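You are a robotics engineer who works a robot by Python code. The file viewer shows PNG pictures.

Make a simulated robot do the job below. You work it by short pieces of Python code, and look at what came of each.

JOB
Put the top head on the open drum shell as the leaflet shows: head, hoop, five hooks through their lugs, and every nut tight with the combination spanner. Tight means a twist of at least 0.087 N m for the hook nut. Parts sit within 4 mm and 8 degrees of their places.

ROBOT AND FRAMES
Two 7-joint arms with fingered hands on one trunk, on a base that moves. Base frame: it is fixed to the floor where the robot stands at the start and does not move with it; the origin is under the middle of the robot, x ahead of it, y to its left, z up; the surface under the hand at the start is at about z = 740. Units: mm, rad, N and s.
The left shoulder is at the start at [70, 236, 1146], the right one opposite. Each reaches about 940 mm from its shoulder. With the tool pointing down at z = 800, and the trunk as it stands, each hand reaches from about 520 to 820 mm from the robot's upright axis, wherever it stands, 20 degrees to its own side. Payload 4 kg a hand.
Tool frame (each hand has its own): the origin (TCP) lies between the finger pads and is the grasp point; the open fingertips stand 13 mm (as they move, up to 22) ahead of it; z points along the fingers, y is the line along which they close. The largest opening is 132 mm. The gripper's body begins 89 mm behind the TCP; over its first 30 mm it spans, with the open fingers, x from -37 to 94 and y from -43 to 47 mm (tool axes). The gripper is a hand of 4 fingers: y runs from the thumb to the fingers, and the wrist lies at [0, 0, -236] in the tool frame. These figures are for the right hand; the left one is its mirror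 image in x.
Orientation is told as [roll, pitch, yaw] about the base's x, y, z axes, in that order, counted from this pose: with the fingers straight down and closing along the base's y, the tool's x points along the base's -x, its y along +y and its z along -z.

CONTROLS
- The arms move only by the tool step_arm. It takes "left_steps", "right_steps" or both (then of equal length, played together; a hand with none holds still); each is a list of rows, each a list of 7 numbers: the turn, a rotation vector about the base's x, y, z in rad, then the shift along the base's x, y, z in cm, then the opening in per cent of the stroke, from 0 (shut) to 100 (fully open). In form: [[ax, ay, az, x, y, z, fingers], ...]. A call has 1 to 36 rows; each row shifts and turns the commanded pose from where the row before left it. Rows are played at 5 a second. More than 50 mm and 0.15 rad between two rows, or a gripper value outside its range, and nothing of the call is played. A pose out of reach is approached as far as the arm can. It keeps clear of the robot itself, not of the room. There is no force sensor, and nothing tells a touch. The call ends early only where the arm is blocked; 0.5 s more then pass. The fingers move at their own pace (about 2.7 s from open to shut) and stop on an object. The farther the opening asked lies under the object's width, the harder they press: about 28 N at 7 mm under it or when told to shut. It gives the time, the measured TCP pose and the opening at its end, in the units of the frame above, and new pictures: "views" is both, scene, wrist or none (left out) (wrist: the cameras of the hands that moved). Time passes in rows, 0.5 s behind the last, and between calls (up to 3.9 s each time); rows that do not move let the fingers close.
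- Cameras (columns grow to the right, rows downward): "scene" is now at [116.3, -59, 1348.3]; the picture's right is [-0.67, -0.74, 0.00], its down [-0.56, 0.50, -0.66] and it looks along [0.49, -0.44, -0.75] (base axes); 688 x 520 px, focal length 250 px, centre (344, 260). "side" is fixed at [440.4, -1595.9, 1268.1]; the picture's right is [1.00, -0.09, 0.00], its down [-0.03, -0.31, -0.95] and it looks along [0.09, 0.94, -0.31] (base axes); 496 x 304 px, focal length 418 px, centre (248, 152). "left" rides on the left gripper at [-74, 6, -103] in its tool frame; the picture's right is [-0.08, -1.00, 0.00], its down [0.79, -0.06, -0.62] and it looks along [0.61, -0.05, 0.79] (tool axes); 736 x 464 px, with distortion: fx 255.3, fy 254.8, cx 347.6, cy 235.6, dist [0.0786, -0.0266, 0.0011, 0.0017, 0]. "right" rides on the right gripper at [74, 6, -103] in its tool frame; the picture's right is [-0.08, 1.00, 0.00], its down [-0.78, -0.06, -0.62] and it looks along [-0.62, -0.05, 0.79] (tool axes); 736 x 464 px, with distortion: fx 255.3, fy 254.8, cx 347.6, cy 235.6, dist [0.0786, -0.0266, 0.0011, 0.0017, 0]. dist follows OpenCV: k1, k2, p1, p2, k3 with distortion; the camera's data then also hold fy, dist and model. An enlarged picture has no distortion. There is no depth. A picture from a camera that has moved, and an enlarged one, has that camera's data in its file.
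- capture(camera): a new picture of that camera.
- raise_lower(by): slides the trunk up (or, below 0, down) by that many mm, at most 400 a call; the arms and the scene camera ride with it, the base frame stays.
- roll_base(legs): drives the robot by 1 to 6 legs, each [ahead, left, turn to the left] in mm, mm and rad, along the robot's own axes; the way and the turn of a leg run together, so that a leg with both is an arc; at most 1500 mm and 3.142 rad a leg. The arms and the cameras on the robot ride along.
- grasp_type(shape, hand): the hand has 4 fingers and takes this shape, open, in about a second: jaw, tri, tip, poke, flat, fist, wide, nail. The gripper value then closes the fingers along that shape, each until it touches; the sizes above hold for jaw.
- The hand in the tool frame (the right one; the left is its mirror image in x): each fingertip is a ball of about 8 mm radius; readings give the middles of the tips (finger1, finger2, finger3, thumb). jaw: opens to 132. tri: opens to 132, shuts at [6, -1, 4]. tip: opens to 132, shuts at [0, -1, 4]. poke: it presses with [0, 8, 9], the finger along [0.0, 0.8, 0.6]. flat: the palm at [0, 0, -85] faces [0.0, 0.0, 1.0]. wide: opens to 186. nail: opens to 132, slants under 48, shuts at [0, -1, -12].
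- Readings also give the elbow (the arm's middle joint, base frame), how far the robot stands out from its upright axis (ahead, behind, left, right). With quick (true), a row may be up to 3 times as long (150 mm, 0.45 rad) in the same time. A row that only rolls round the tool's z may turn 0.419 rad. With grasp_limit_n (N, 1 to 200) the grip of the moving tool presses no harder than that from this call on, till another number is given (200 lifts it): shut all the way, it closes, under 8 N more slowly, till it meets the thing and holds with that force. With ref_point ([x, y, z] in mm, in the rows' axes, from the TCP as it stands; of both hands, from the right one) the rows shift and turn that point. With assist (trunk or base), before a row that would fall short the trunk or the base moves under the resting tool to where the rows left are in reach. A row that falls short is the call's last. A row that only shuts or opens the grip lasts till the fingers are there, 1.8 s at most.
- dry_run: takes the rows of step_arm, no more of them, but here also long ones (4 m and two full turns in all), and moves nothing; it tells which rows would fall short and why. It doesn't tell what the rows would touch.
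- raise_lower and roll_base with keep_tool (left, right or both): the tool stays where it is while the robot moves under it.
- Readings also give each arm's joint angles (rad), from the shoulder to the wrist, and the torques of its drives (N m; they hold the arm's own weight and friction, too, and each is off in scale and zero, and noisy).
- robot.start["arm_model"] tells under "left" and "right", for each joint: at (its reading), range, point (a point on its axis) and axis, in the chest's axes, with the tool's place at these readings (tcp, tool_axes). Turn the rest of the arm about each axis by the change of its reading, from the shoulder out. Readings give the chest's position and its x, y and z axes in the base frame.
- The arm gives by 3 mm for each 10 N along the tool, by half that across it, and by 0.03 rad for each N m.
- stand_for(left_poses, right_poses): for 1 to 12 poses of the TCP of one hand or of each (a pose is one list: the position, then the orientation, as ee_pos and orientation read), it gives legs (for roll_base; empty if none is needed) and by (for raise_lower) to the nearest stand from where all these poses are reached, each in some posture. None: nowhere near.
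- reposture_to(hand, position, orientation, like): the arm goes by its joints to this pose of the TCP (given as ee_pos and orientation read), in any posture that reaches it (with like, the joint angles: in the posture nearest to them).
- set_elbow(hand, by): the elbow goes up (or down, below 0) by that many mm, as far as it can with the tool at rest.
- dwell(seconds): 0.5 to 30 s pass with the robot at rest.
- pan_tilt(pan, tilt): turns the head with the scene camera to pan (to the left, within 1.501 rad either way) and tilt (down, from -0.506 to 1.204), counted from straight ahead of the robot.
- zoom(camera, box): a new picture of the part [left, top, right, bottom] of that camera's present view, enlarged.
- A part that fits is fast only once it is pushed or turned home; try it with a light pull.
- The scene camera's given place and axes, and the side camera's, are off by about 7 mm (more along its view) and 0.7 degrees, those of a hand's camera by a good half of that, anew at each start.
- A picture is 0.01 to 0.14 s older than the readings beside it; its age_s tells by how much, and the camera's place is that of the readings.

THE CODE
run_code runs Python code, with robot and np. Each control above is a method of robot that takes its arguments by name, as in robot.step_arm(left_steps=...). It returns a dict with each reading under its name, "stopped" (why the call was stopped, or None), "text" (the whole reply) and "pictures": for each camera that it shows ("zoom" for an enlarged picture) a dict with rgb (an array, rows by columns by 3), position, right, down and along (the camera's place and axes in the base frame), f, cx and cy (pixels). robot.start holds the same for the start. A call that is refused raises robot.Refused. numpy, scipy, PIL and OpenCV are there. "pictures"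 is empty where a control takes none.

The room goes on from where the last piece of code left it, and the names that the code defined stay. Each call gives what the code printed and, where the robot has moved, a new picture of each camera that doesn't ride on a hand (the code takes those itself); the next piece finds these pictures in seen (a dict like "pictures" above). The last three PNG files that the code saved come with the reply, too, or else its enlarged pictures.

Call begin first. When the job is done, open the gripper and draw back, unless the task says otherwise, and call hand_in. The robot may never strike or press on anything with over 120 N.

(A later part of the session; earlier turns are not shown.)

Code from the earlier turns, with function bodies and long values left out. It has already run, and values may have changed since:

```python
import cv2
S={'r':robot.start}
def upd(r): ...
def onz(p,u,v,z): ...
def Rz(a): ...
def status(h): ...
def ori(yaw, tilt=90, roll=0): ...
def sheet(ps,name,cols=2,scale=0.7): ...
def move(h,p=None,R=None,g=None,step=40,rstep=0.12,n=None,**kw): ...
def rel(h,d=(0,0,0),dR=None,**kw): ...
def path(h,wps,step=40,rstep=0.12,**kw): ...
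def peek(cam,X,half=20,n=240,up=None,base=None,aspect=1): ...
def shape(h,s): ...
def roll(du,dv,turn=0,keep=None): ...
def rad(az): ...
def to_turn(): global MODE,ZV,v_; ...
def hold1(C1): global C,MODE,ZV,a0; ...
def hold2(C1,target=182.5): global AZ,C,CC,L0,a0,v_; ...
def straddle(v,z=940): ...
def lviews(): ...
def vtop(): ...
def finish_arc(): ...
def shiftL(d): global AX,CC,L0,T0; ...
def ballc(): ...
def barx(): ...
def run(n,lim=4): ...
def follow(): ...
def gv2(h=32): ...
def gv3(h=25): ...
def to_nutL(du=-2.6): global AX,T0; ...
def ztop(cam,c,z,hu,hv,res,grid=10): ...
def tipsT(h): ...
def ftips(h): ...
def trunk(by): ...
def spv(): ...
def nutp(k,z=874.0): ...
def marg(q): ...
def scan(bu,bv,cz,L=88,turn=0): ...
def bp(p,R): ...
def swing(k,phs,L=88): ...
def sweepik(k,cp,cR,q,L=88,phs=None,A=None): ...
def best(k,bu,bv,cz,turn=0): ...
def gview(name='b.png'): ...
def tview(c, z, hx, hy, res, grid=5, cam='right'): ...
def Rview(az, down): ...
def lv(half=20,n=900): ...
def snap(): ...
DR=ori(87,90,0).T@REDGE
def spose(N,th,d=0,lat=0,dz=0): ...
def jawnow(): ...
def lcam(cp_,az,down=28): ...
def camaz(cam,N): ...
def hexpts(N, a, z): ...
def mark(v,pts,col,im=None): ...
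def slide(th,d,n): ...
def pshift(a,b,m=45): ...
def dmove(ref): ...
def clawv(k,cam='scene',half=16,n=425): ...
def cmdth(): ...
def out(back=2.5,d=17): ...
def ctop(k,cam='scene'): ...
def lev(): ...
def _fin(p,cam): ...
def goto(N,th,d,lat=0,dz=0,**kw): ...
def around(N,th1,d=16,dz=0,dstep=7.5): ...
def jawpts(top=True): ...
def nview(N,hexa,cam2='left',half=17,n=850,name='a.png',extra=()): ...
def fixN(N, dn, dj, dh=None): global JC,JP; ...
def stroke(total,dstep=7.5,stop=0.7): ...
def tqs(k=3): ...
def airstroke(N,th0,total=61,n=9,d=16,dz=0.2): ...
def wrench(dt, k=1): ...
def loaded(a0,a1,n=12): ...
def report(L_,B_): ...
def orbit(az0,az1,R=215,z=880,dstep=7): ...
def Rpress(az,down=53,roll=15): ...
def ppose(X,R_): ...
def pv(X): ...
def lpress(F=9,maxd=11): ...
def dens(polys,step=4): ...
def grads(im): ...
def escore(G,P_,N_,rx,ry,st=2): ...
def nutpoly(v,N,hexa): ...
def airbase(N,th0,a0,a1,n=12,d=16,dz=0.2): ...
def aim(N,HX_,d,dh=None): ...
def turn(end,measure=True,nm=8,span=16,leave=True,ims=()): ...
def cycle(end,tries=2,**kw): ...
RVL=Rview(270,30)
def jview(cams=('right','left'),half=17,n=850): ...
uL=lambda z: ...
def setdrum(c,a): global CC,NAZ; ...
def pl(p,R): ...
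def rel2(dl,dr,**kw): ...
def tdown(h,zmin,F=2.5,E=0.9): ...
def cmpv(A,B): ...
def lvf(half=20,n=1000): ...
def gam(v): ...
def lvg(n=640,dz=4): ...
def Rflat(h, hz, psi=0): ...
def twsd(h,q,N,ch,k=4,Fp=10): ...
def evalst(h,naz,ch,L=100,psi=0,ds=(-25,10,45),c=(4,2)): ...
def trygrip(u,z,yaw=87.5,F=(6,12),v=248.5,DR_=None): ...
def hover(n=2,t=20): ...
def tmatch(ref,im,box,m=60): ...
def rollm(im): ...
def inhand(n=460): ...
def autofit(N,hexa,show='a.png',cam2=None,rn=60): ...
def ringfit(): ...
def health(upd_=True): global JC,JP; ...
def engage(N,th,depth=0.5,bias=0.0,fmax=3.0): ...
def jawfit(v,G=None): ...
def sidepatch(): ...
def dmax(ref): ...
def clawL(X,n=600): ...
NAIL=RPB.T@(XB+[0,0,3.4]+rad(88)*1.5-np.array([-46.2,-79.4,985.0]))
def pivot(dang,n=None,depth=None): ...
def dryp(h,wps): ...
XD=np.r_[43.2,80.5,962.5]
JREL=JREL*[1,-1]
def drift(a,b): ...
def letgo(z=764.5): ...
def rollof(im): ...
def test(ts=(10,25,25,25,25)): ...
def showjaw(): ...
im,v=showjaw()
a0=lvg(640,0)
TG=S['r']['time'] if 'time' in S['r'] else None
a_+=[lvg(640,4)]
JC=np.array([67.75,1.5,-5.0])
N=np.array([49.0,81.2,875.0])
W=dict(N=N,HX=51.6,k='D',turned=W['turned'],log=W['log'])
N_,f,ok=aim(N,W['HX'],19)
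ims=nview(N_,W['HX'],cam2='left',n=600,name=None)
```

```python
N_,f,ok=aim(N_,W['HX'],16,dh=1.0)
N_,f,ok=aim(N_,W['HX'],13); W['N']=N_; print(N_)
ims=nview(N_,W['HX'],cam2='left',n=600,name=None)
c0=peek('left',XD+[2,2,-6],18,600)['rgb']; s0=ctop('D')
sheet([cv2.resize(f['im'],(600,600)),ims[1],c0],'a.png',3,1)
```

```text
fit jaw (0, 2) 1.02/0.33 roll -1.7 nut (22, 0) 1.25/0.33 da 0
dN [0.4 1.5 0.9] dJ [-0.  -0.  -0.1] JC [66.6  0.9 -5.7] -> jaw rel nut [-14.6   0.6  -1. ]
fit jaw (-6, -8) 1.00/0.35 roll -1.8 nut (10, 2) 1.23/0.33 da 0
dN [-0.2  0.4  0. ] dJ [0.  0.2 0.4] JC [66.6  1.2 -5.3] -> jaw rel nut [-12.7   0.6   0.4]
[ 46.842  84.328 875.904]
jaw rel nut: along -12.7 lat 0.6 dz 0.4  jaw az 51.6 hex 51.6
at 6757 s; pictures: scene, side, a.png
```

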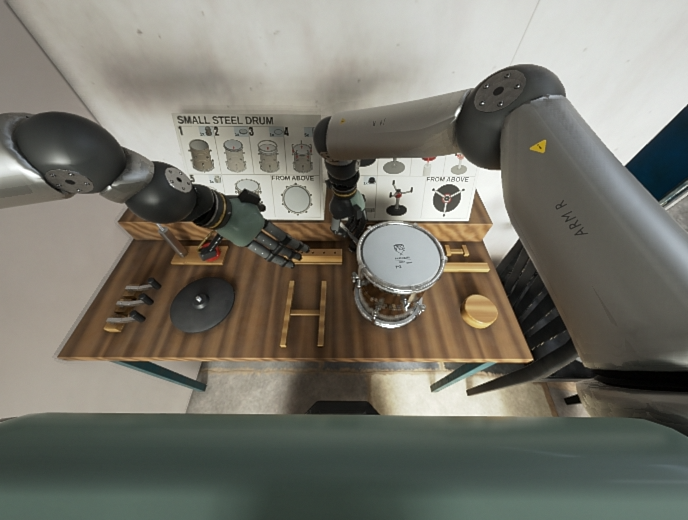

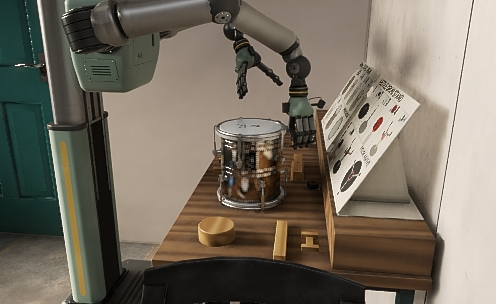

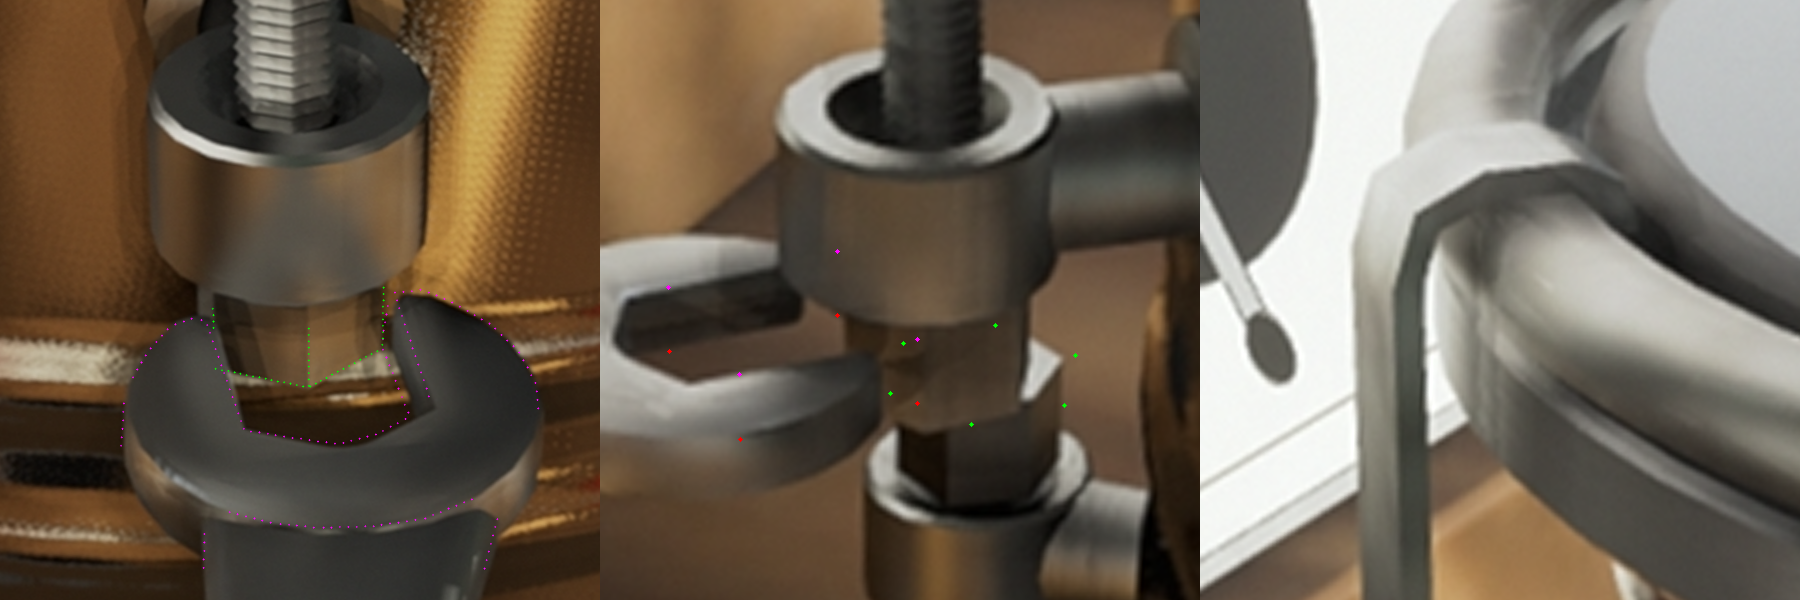

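```python
SINK=0.7
cycle(81.5,measure=False)
health(); print(W['HX'])
c1=peek('left',XD+[2,2,-6],18,600)['rgb']
sheet([c0,c1,cv2.resize(s0,(600,600)),cv2.resize(ctop('D'),(600,600))],'a.png',2,1)
```

```text
fit jaw (4, 8) 0.97/0.35 roll -1.8 nut (-6, 14) 1.12/0.35 da 0
dN [0.9 0.4 0. ] dJ [ 0.  -0.2 -0.4] JC [66.6  1.  -5.7] -> jaw rel nut [-13.2  -0.6  -0.4]
fit jaw (-2, -6) 1.00/0.34 roll -1.5 nut (-10, -14) 1.15/0.36 da 0
dN [-0.5 -0.9  0. ] dJ [0.  0.1 0.3] JC [66.6  1.1 -5.4] -> jaw rel nut [-14.   -0.1   0.3]
sight -12.4 halfway: push 0.4 side -0.6 drum 0.0
in: push 0.0 side -0.6 drum 0.0
drum (0.0,0.0|1.00) (0.0,0.0|1.00) (0.0,0.0|1.00)
jaw rel nut: along -0.3 lat 0.7 dz -0.3  jaw az 81.5 hex 79.5
{'E': 196, 'A': 206.5, 'B': 180.0, 'C': 149.5, 'D': 28.4}
right pos [128.2  94.8 880.8] rpy [   4.8    0.1 -175.4] w 0.1 | err [ 1.4 -0.3 -0.5] [ 0.2 -0.  -0. ] g 0 q [ 1.76 -0.05 -2.2   0.97 -1.2   0.46 -2.18] t 6779.3
GRIP slip -1.9 (r 130 s 0.63) JC [65.9  1.1 -5.4] roll 1.8 (s 0.11) w 0.1
20.0
at 6788 s; pictures: scene, side, b.png, a.png
```

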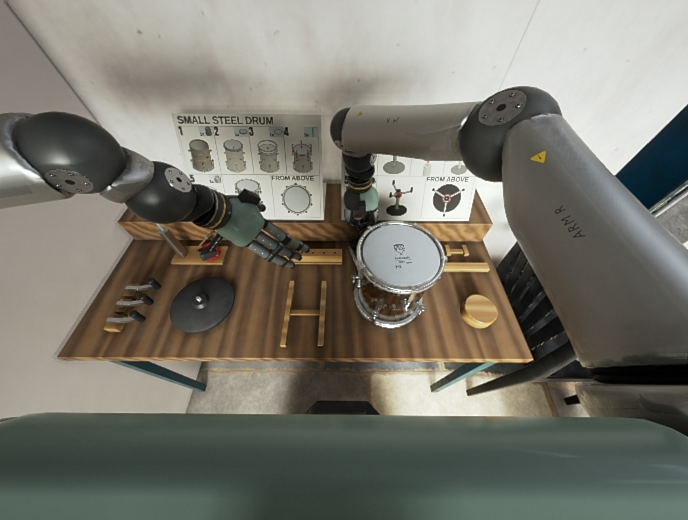

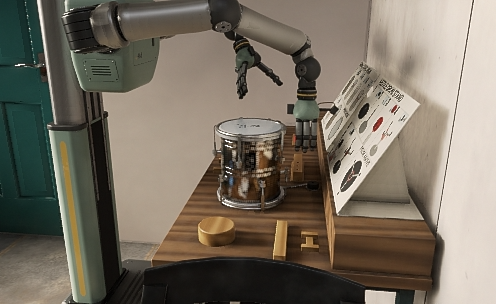

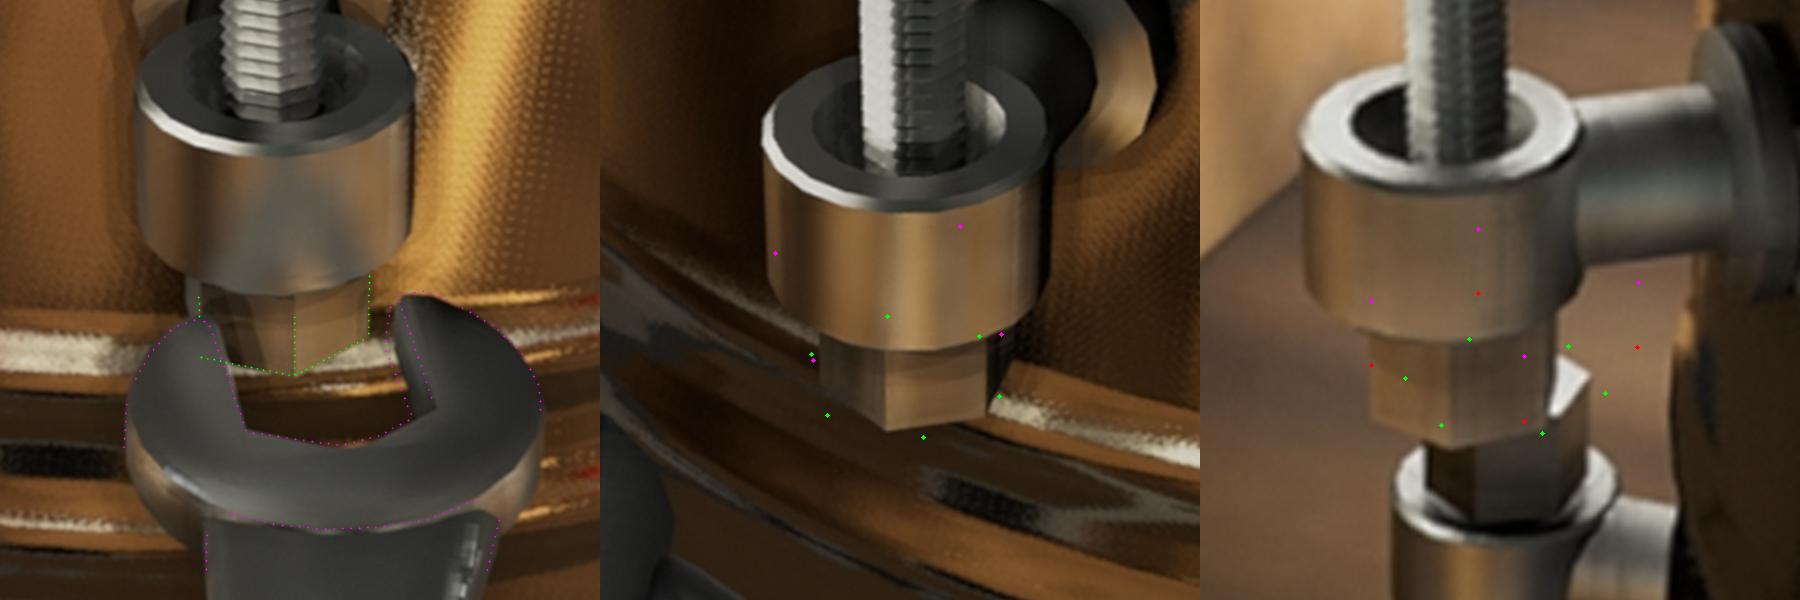

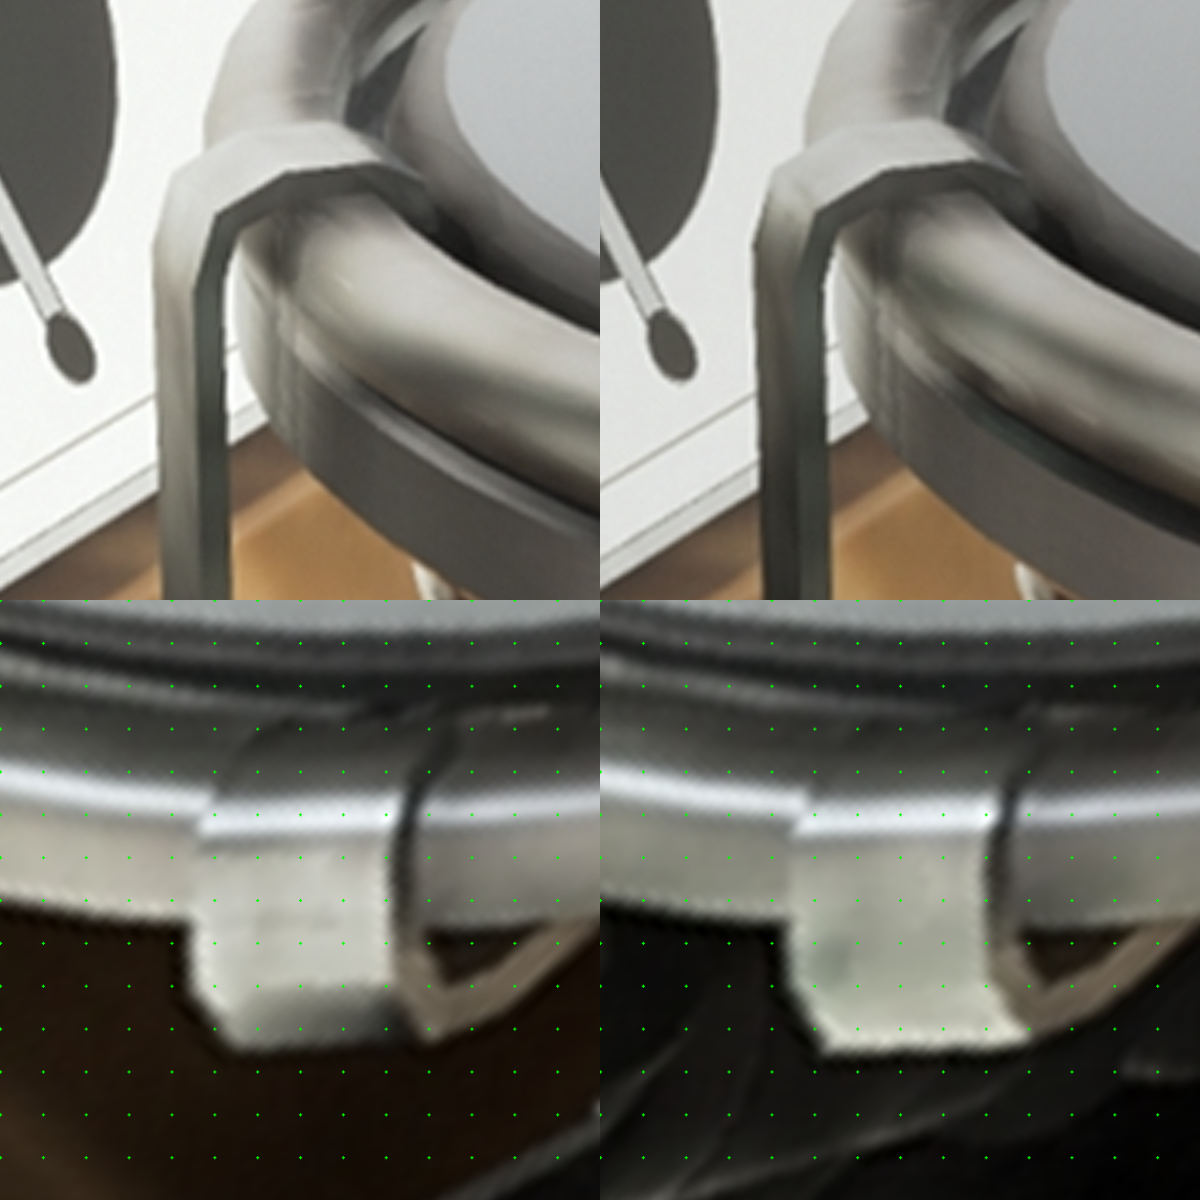

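```python
W['turned']['D']=0
sheet([peek('side',[100,110,770],130,800),peek('left',[90,130,750],130,800),peek('right',W['N'],14,800),peek('left',W['N']+[0,0,-2],14,800)],'a.png',2,1); print(camaz('right',W['N']),camaz('left',W['N']))
```

```text
8.676821824749888 118.29753180076275
at 6794 s; pictures: a.png
```

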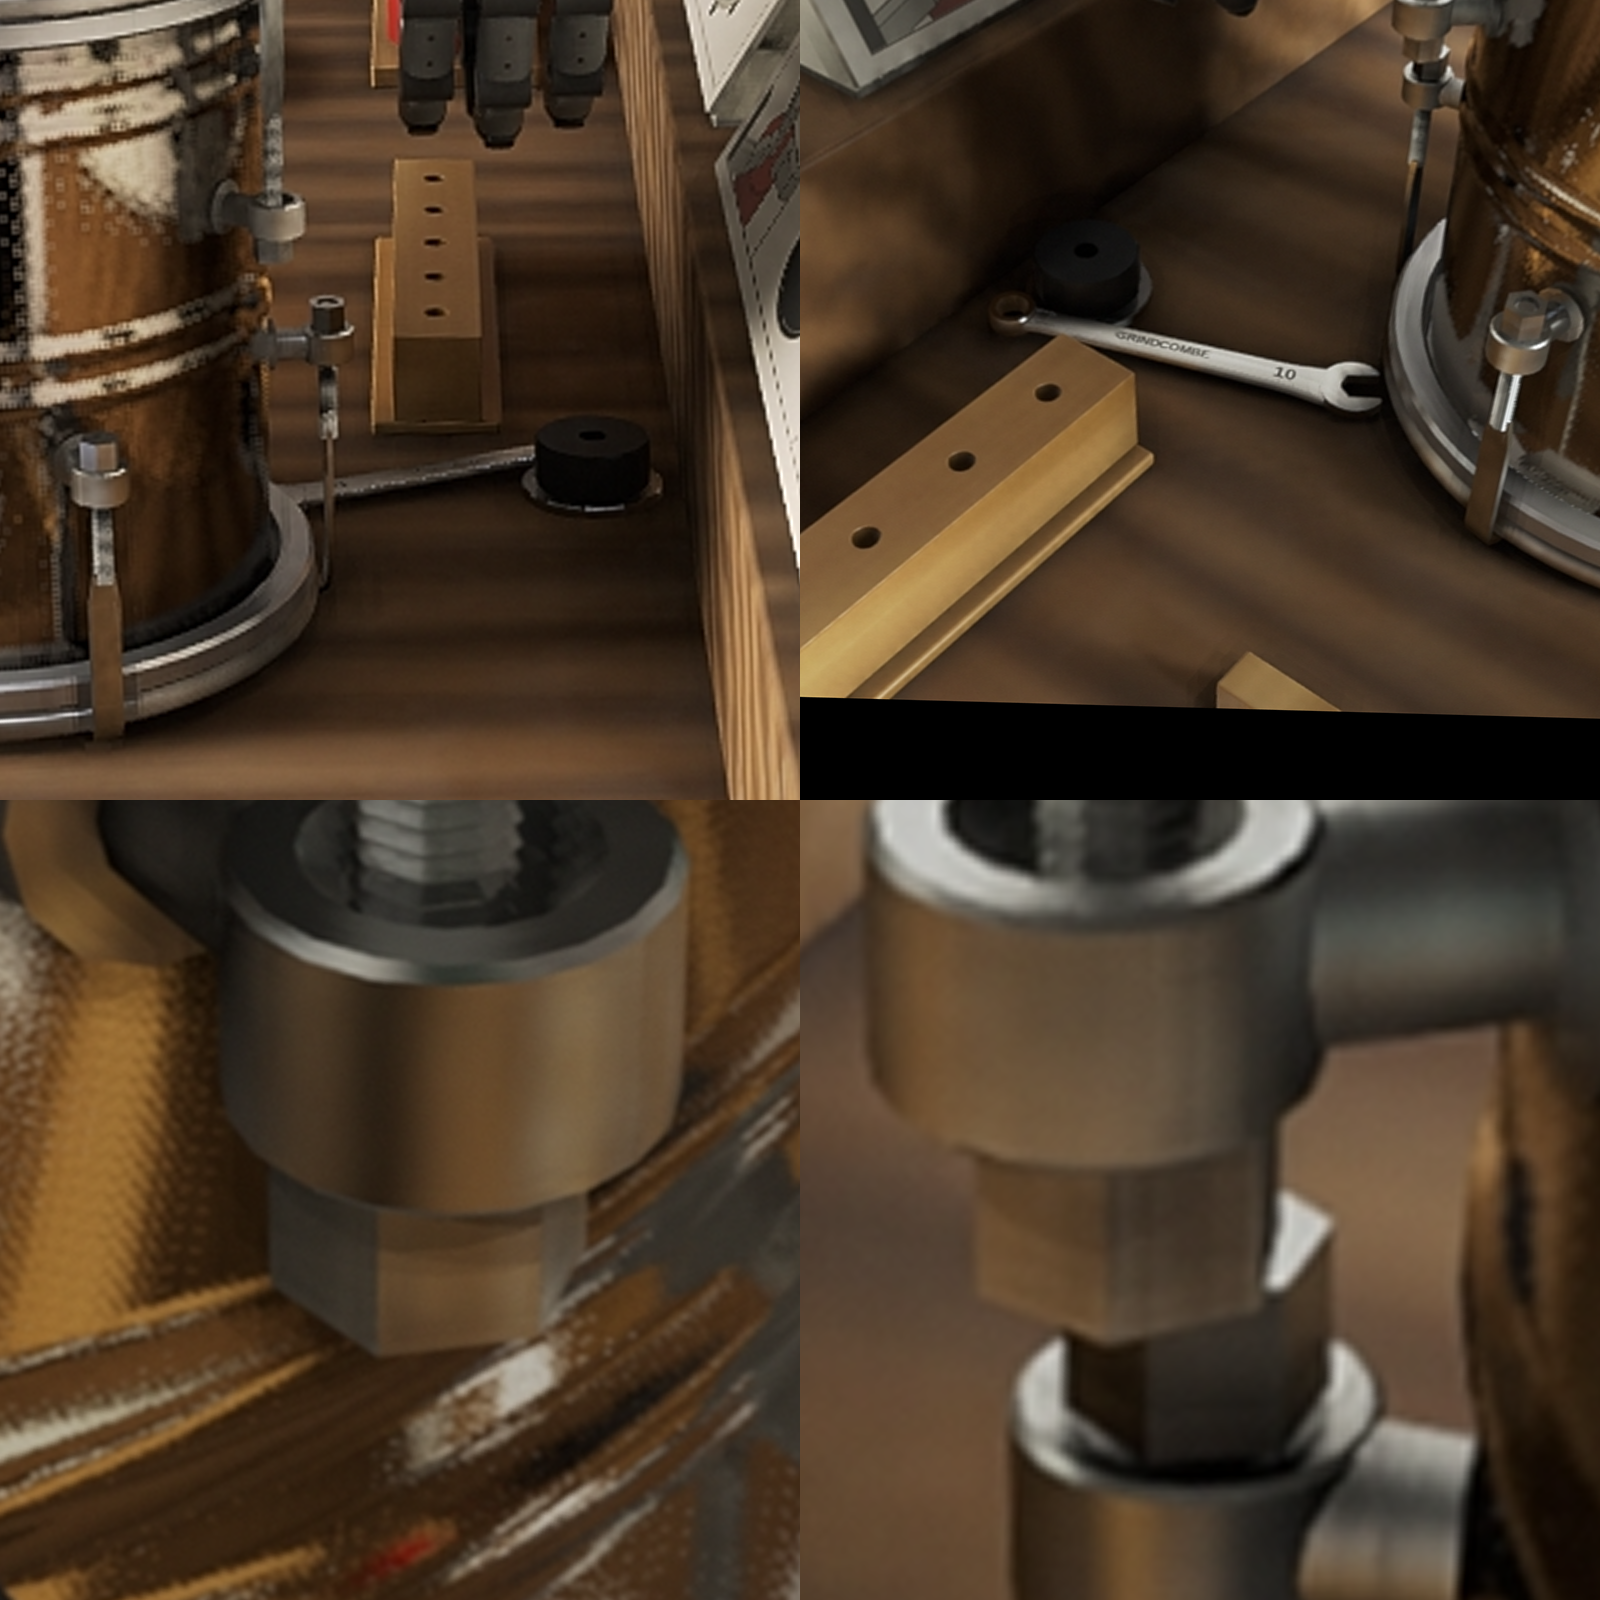

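```python
move('right',[125,125,890],ori(198,90,0),60,n=5); upd(robot.dwell(seconds=1.5))
vr=peek('right',[110,118,745],90,900); vl=peek('left',[130,130,770],110,900)
vt=ztop('right',[110,125],743,85,70,0.18)
sheet([gam(vr),gam(vl)],'a.png',2,1); sheet([vt],'b.png',1,1)
```

```text
right pos [127.9 124.8 889.5] rpy [   0.2    0.  -161.9] w 77.3 | err [ 2.9 -0.2 -0.5] [-0.2 -0.1  0.1] g 60 q [ 1.79 -0.05 -2.21  0.99 -1.12  0.52 -2.36] t 6798.4
at 6800 s; pictures: scene, side, a.png, b.png
```

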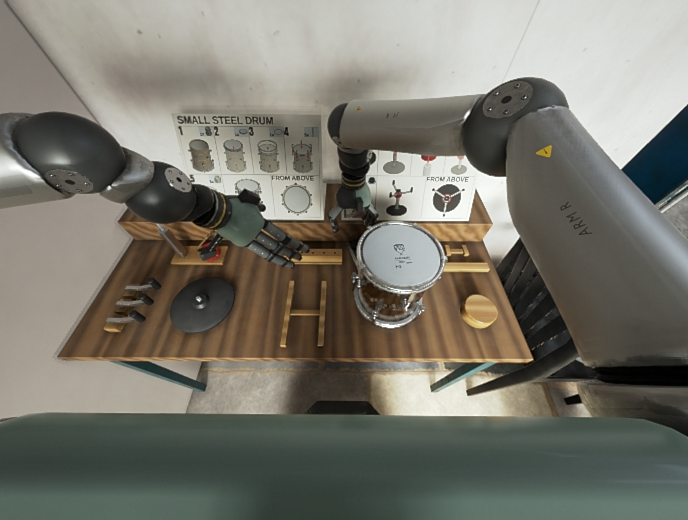

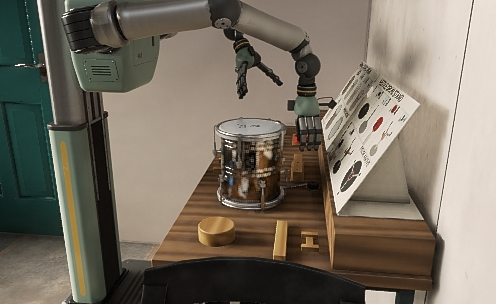

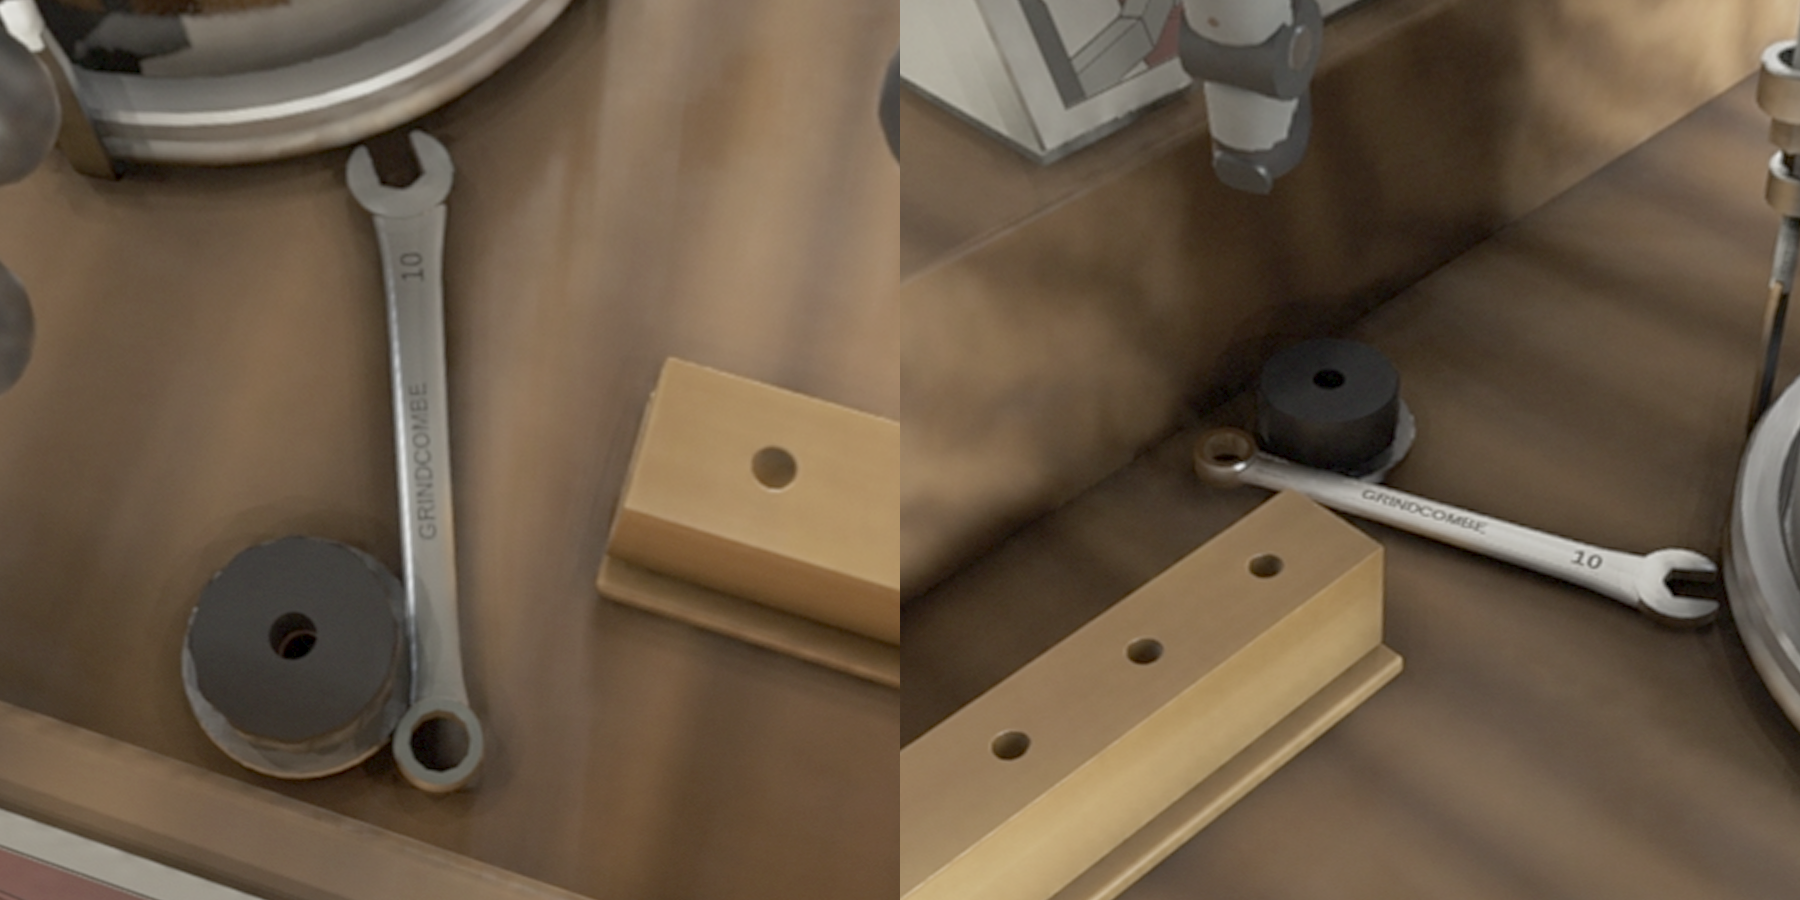

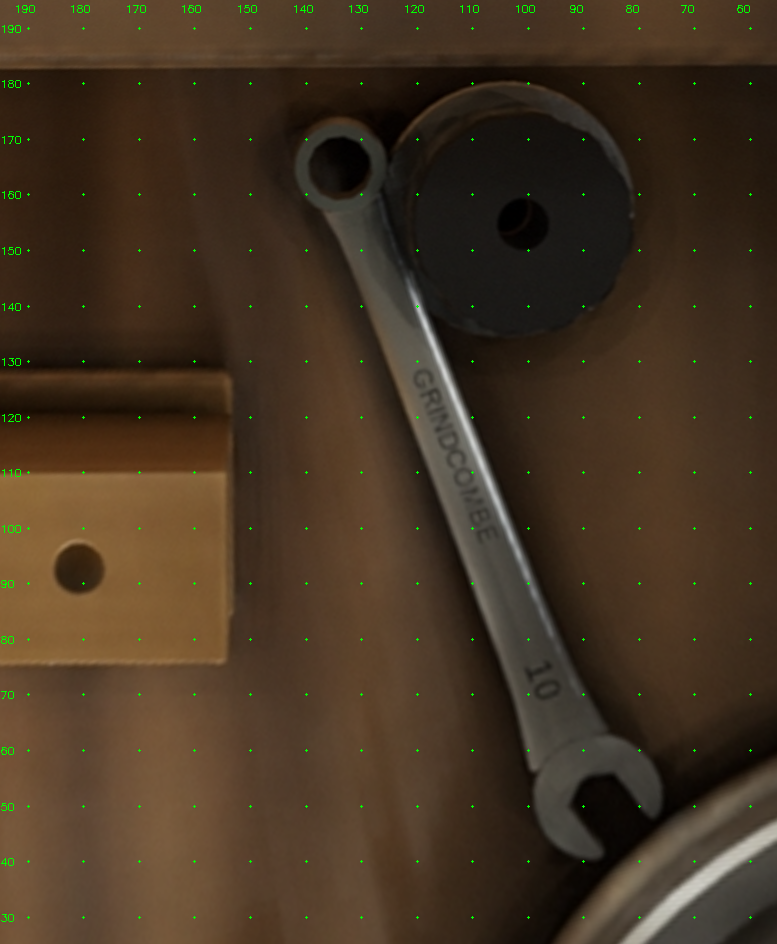

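```python
print(onz(vl,145,160,830))
shape('right','nail')
ax_=rad(22); PN=np.array([49,86,735.5])+74*ax_+1.2*rad(112); RN=ori(202,90,0); print(PN)
move('right',PN+[2,0,150],RN,16,n=4,grasp_limit_n=5); upd(robot.dwell(seconds=2))
move('right',PN+[0,0,90],n=4); move('right',PN+[0,0,45],n=4)
print(ftips('right').round(1))
sheet([peek('side',[130,110,830],120,800),gam(peek('right',PN+[0,0,20],60,800)),gam(peek('left',[100,110,850],100,800))],'a.png',3,0.8)
```

```text
[207.15  154.629 830.   ]
[117.162 114.834 735.5  ]
right pos [121.1 114.7 884.1] rpy [   0.3   -0.1 -157.8] w 75.5 | err [ 1.9 -0.1 -1.4] [-0.4 -0.   0.2] g 16 q [ 1.8  -0.02 -2.21  1.05 -1.1   0.5  -2.4 ] t 6802.1
right pos [117.9 115.4 824.5] rpy [   0.2   -0.2 -157.8] w 22.4 | err [ 0.7  0.6 -1. ] [-0.3  0.1  0.2] g 16 q [ 1.69 -0.04 -2.25  1.   -1.03  0.45 -2.4 ] t 6805.9
right pos [119.7 114.2 779. ] rpy [   0.2   -0.2 -157.8] w 22.4 | err [ 2.5 -0.7 -1.5] [-0.3  0.1  0.2] g 16 q [ 1.6  -0.08 -2.29  0.91 -0.98  0.44 -2.41] t 6807.0
[[179.4  29.2 790.7]
 [127.5  97.  789.8]
 [137.4  10.7 792.8]
 [111.7 133.4 791.9]]
at 6807 s; pictures: scene, side, a.png
```

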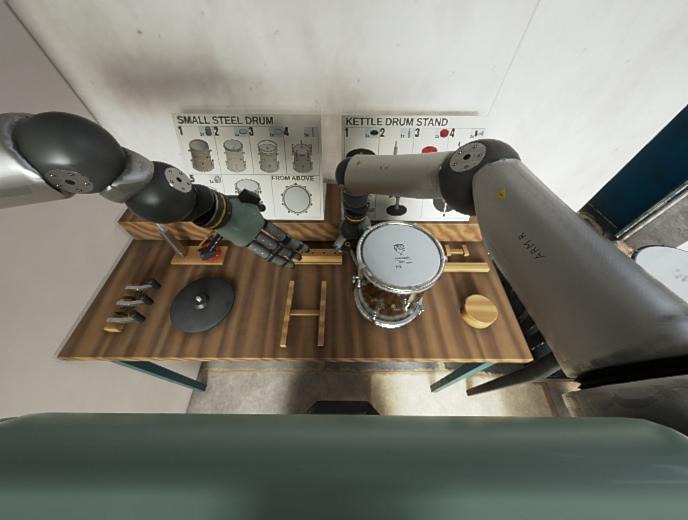

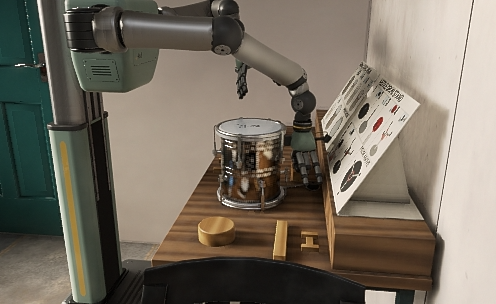

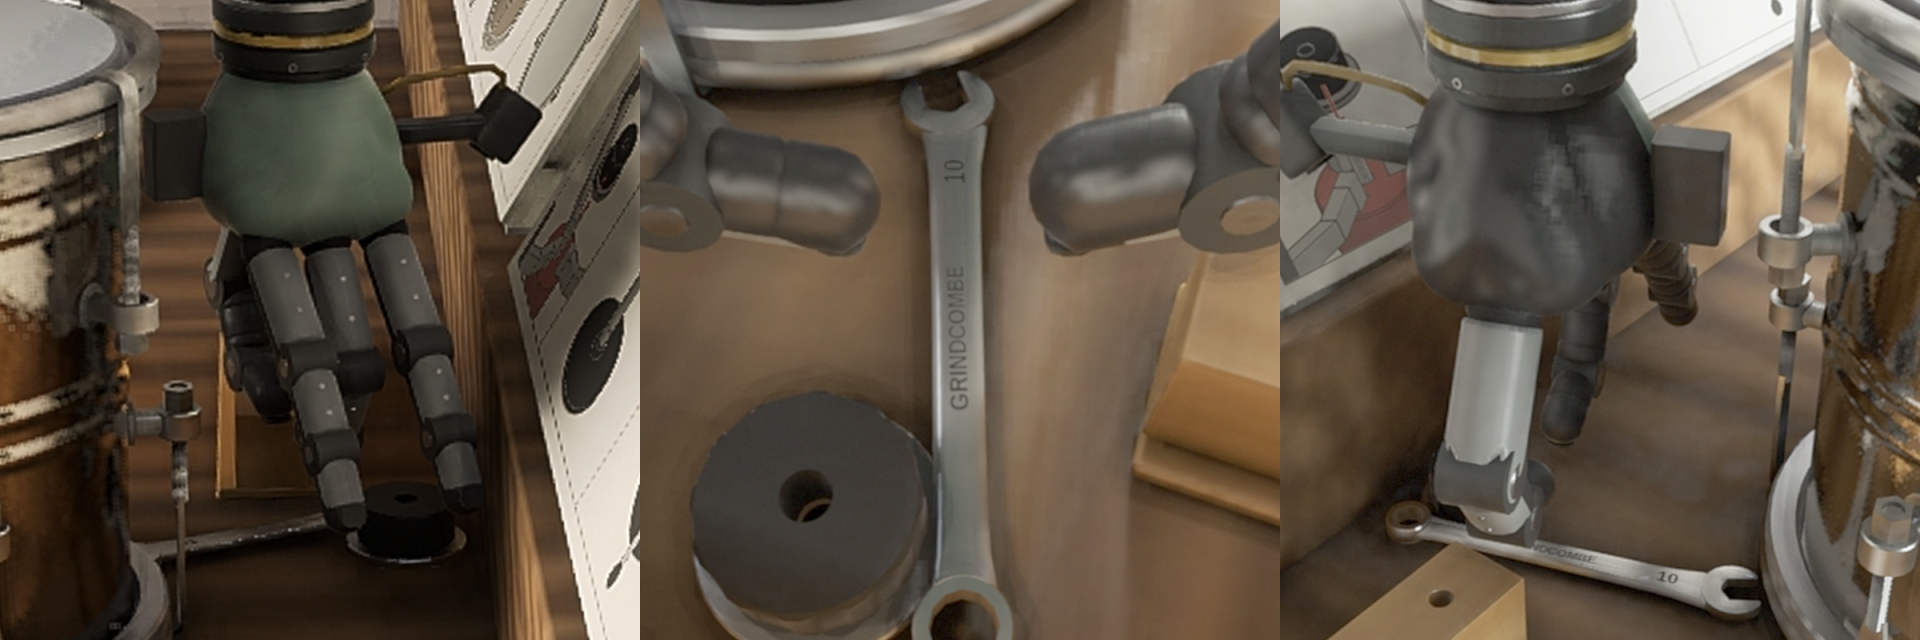

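```python
move('right',PN+[0,0,90],n=4,q=True); move('right',PN+[3,0,180],n=4,q=True); move('right',[125,100,1020],ori(190,90,0),q=True); move('right',[115,-30,1020],ori(135,90,0))
shape('left','poke')
RD=Rpress(-100,65,8); X0=np.array([49,86,743.2])+30*ax_; print(X0)
pT=X0+[0,0,40]-RD@NAIL
print(dryp('left',[([40,230,930],RD),(pT+[0,15,60],RD),(pT-[0,0,42],RD)]))
path('left',[([40,240,940],RD,None,None),(pT+[5,20,60],RD,None,None),(pT+[2,5,0],RD,None,None)])
print(ftips('left').round(1))
sheet([gam(peek('left',X0+[0,0,15],60,640)),gam(peek('right',X0+[0,10,30],90,640)),gam(peek('scene',X0+[0,40,40],110,640))],'a.png',3,1)
```

```text
right pos [ 117.2  -30.9 1019. ] rpy [  0.2  -0.1 135.2] w 22.4 | err [ 2.2 -0.9 -1. ] [-0.1  0.2  0.2] g 16 q [ 2.05  0.32 -2.17  1.28 -1.28  0.56 -1.46] t 6814.1
[ 76.816  97.238 743.2  ]
every row is in reach
left pos [ 81.  102.2 802. ] rpy [-3.6 24.5 71.2] w 0.0 | err [1.9 0.8 1.4] [0.3 0.  0. ] g 100 q [ 1.52  0.16 -2.01  1.14 -0.78  0.4  -0.77] t 6819.9
[[ 79.3 138.9 821.4]
 [ 72.1 118.7 831.2]
 [ 66.   99.1 840.8]
 [ 80.5 100.7 797.5]]
at 6820 s; pictures: scene, side, a.png
```

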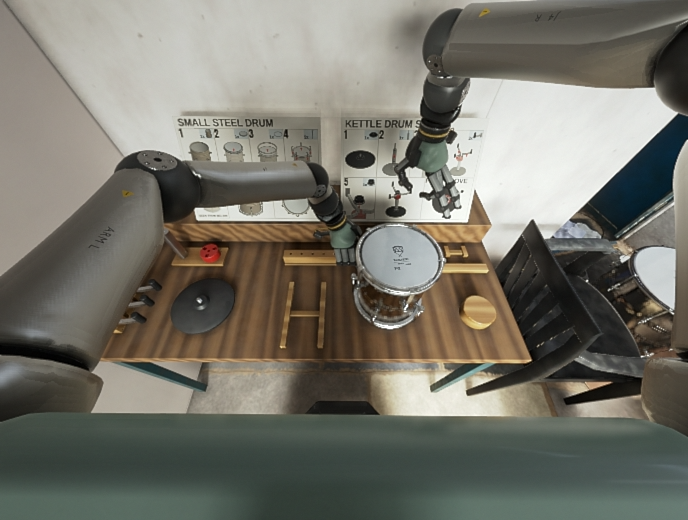

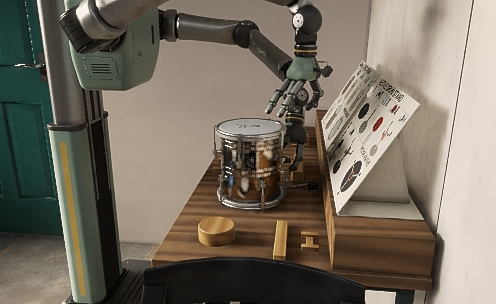

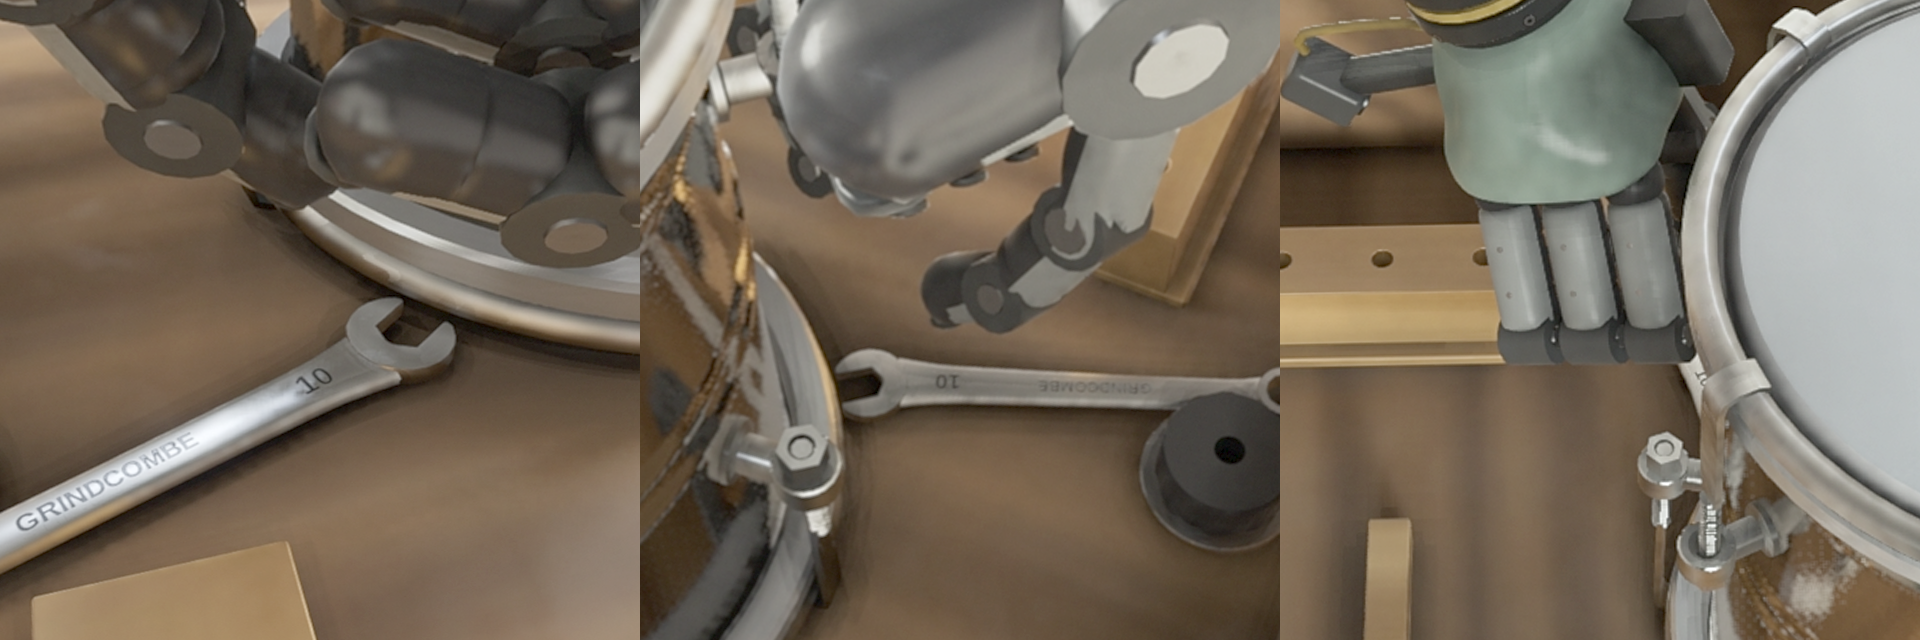

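```python
vl=peek('left',X0+[0,0,15],60,640); X1=onz(vl,270,405,743.2); print(X1)
pT=X1+[0,0,9]-RD@NAIL
move('left',pT+[0,0,12],RD,n=3); move('left',pT,RD,n=3)
print(ftips('left').round(1))
sheet([gam(peek('left',X1+[0,0,5],25,640)),gam(peek('right',X1+[0,0,5],30,640)),gam(peek('side',X1+[0,0,90],110,640))],'a.png',3,1)
```

```text
[ 87.975 102.311 743.2  ]
left pos [ 89.4 101.5 782. ] rpy [-3.6 24.5 71.2] w 0.0 | err [1.2 0.1 0.4] [0.3 0.  0. ] g 100 q [ 1.48  0.12 -2.04  1.05 -0.77  0.44 -0.8 ] t 6820.9
left pos [ 89.1 100.6 771. ] rpy [-3.6 24.5 71.2] w 0.0 | err [ 0.9 -0.9  1.4] [0.3 0.  0. ] g 100 q [ 1.46  0.11 -2.05  1.02 -0.75  0.44 -0.81] t 6822.1
[[ 87.5 137.2 790.4]
 [ 80.2 117.1 800.2]
 [ 74.2  97.5 809.8]
 [ 88.6  99.1 766.5]]
at 6822 s; pictures: scene, side, a.png
```

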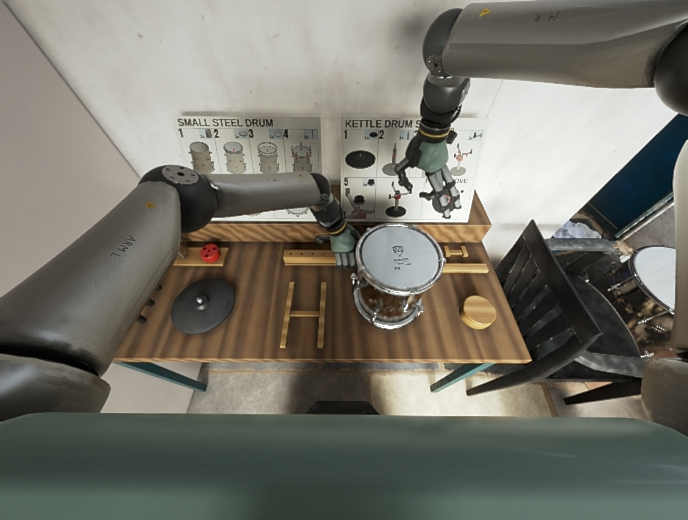

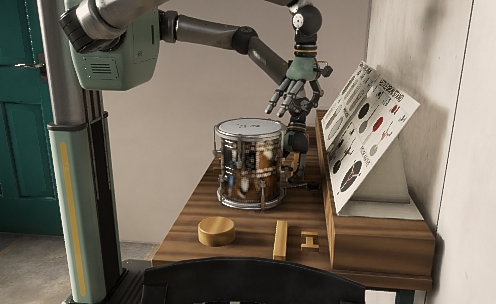

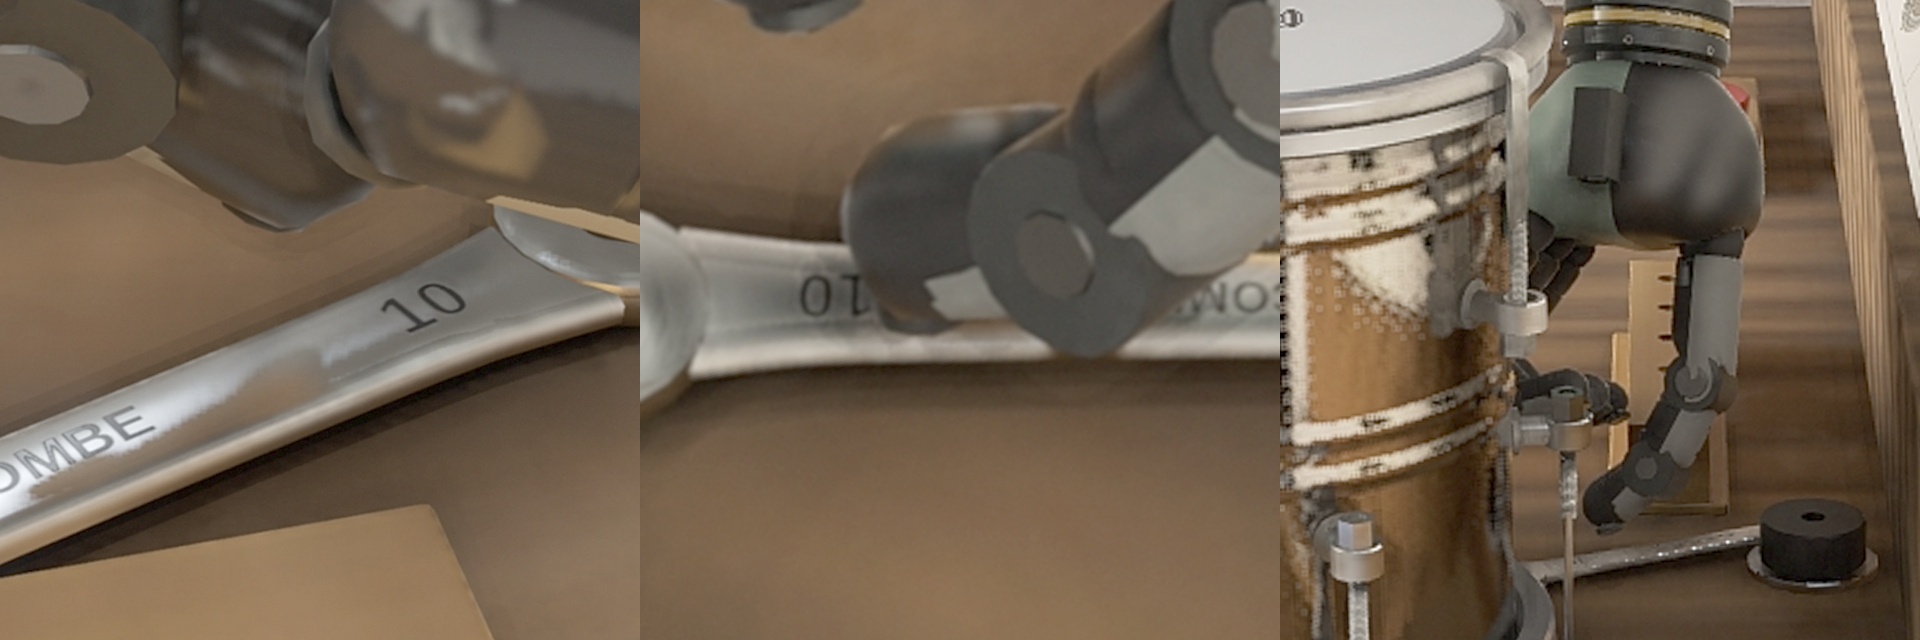

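```python
rel('left',6.3*rad(112),n=2,q=True); rel('left',[0,0,-3],n=2,q=True)
a_=[gam(peek('left',X1+[0,3,3],25,640)),gam(peek('right',X1+[0,3,3],30,640))]
lpress(4.5,10)
a_+=[gam(peek('left',X1+[0,3,3],25,640)),gam(peek('right',X1+[0,3,3],30,640))]
sheet(a_,'a.png',2,1); status('left')
```

```text
766.5 f -1.0 | 765.1 f 0.7 | 765.4 f 0.9 | 763.7 f -0.6 | 762.5 f -0.9 | 762.5 f -0.9 | 760.8 f 0.8 | 760.6 f 2.6 | 760.3 f 5.2 | 
left pos [ 87.4 106.8 760.3] rpy [-3.6 24.6 71.2] w 0.0 | err [ 1.5 -0.5  2.7] [ 0.2  0.  -0. ] g 100 q [ 1.44  0.12 -2.05  1.02 -0.74  0.43 -0.82] t 6828.5
at 6829 s; pictures: scene, side, a.png
```

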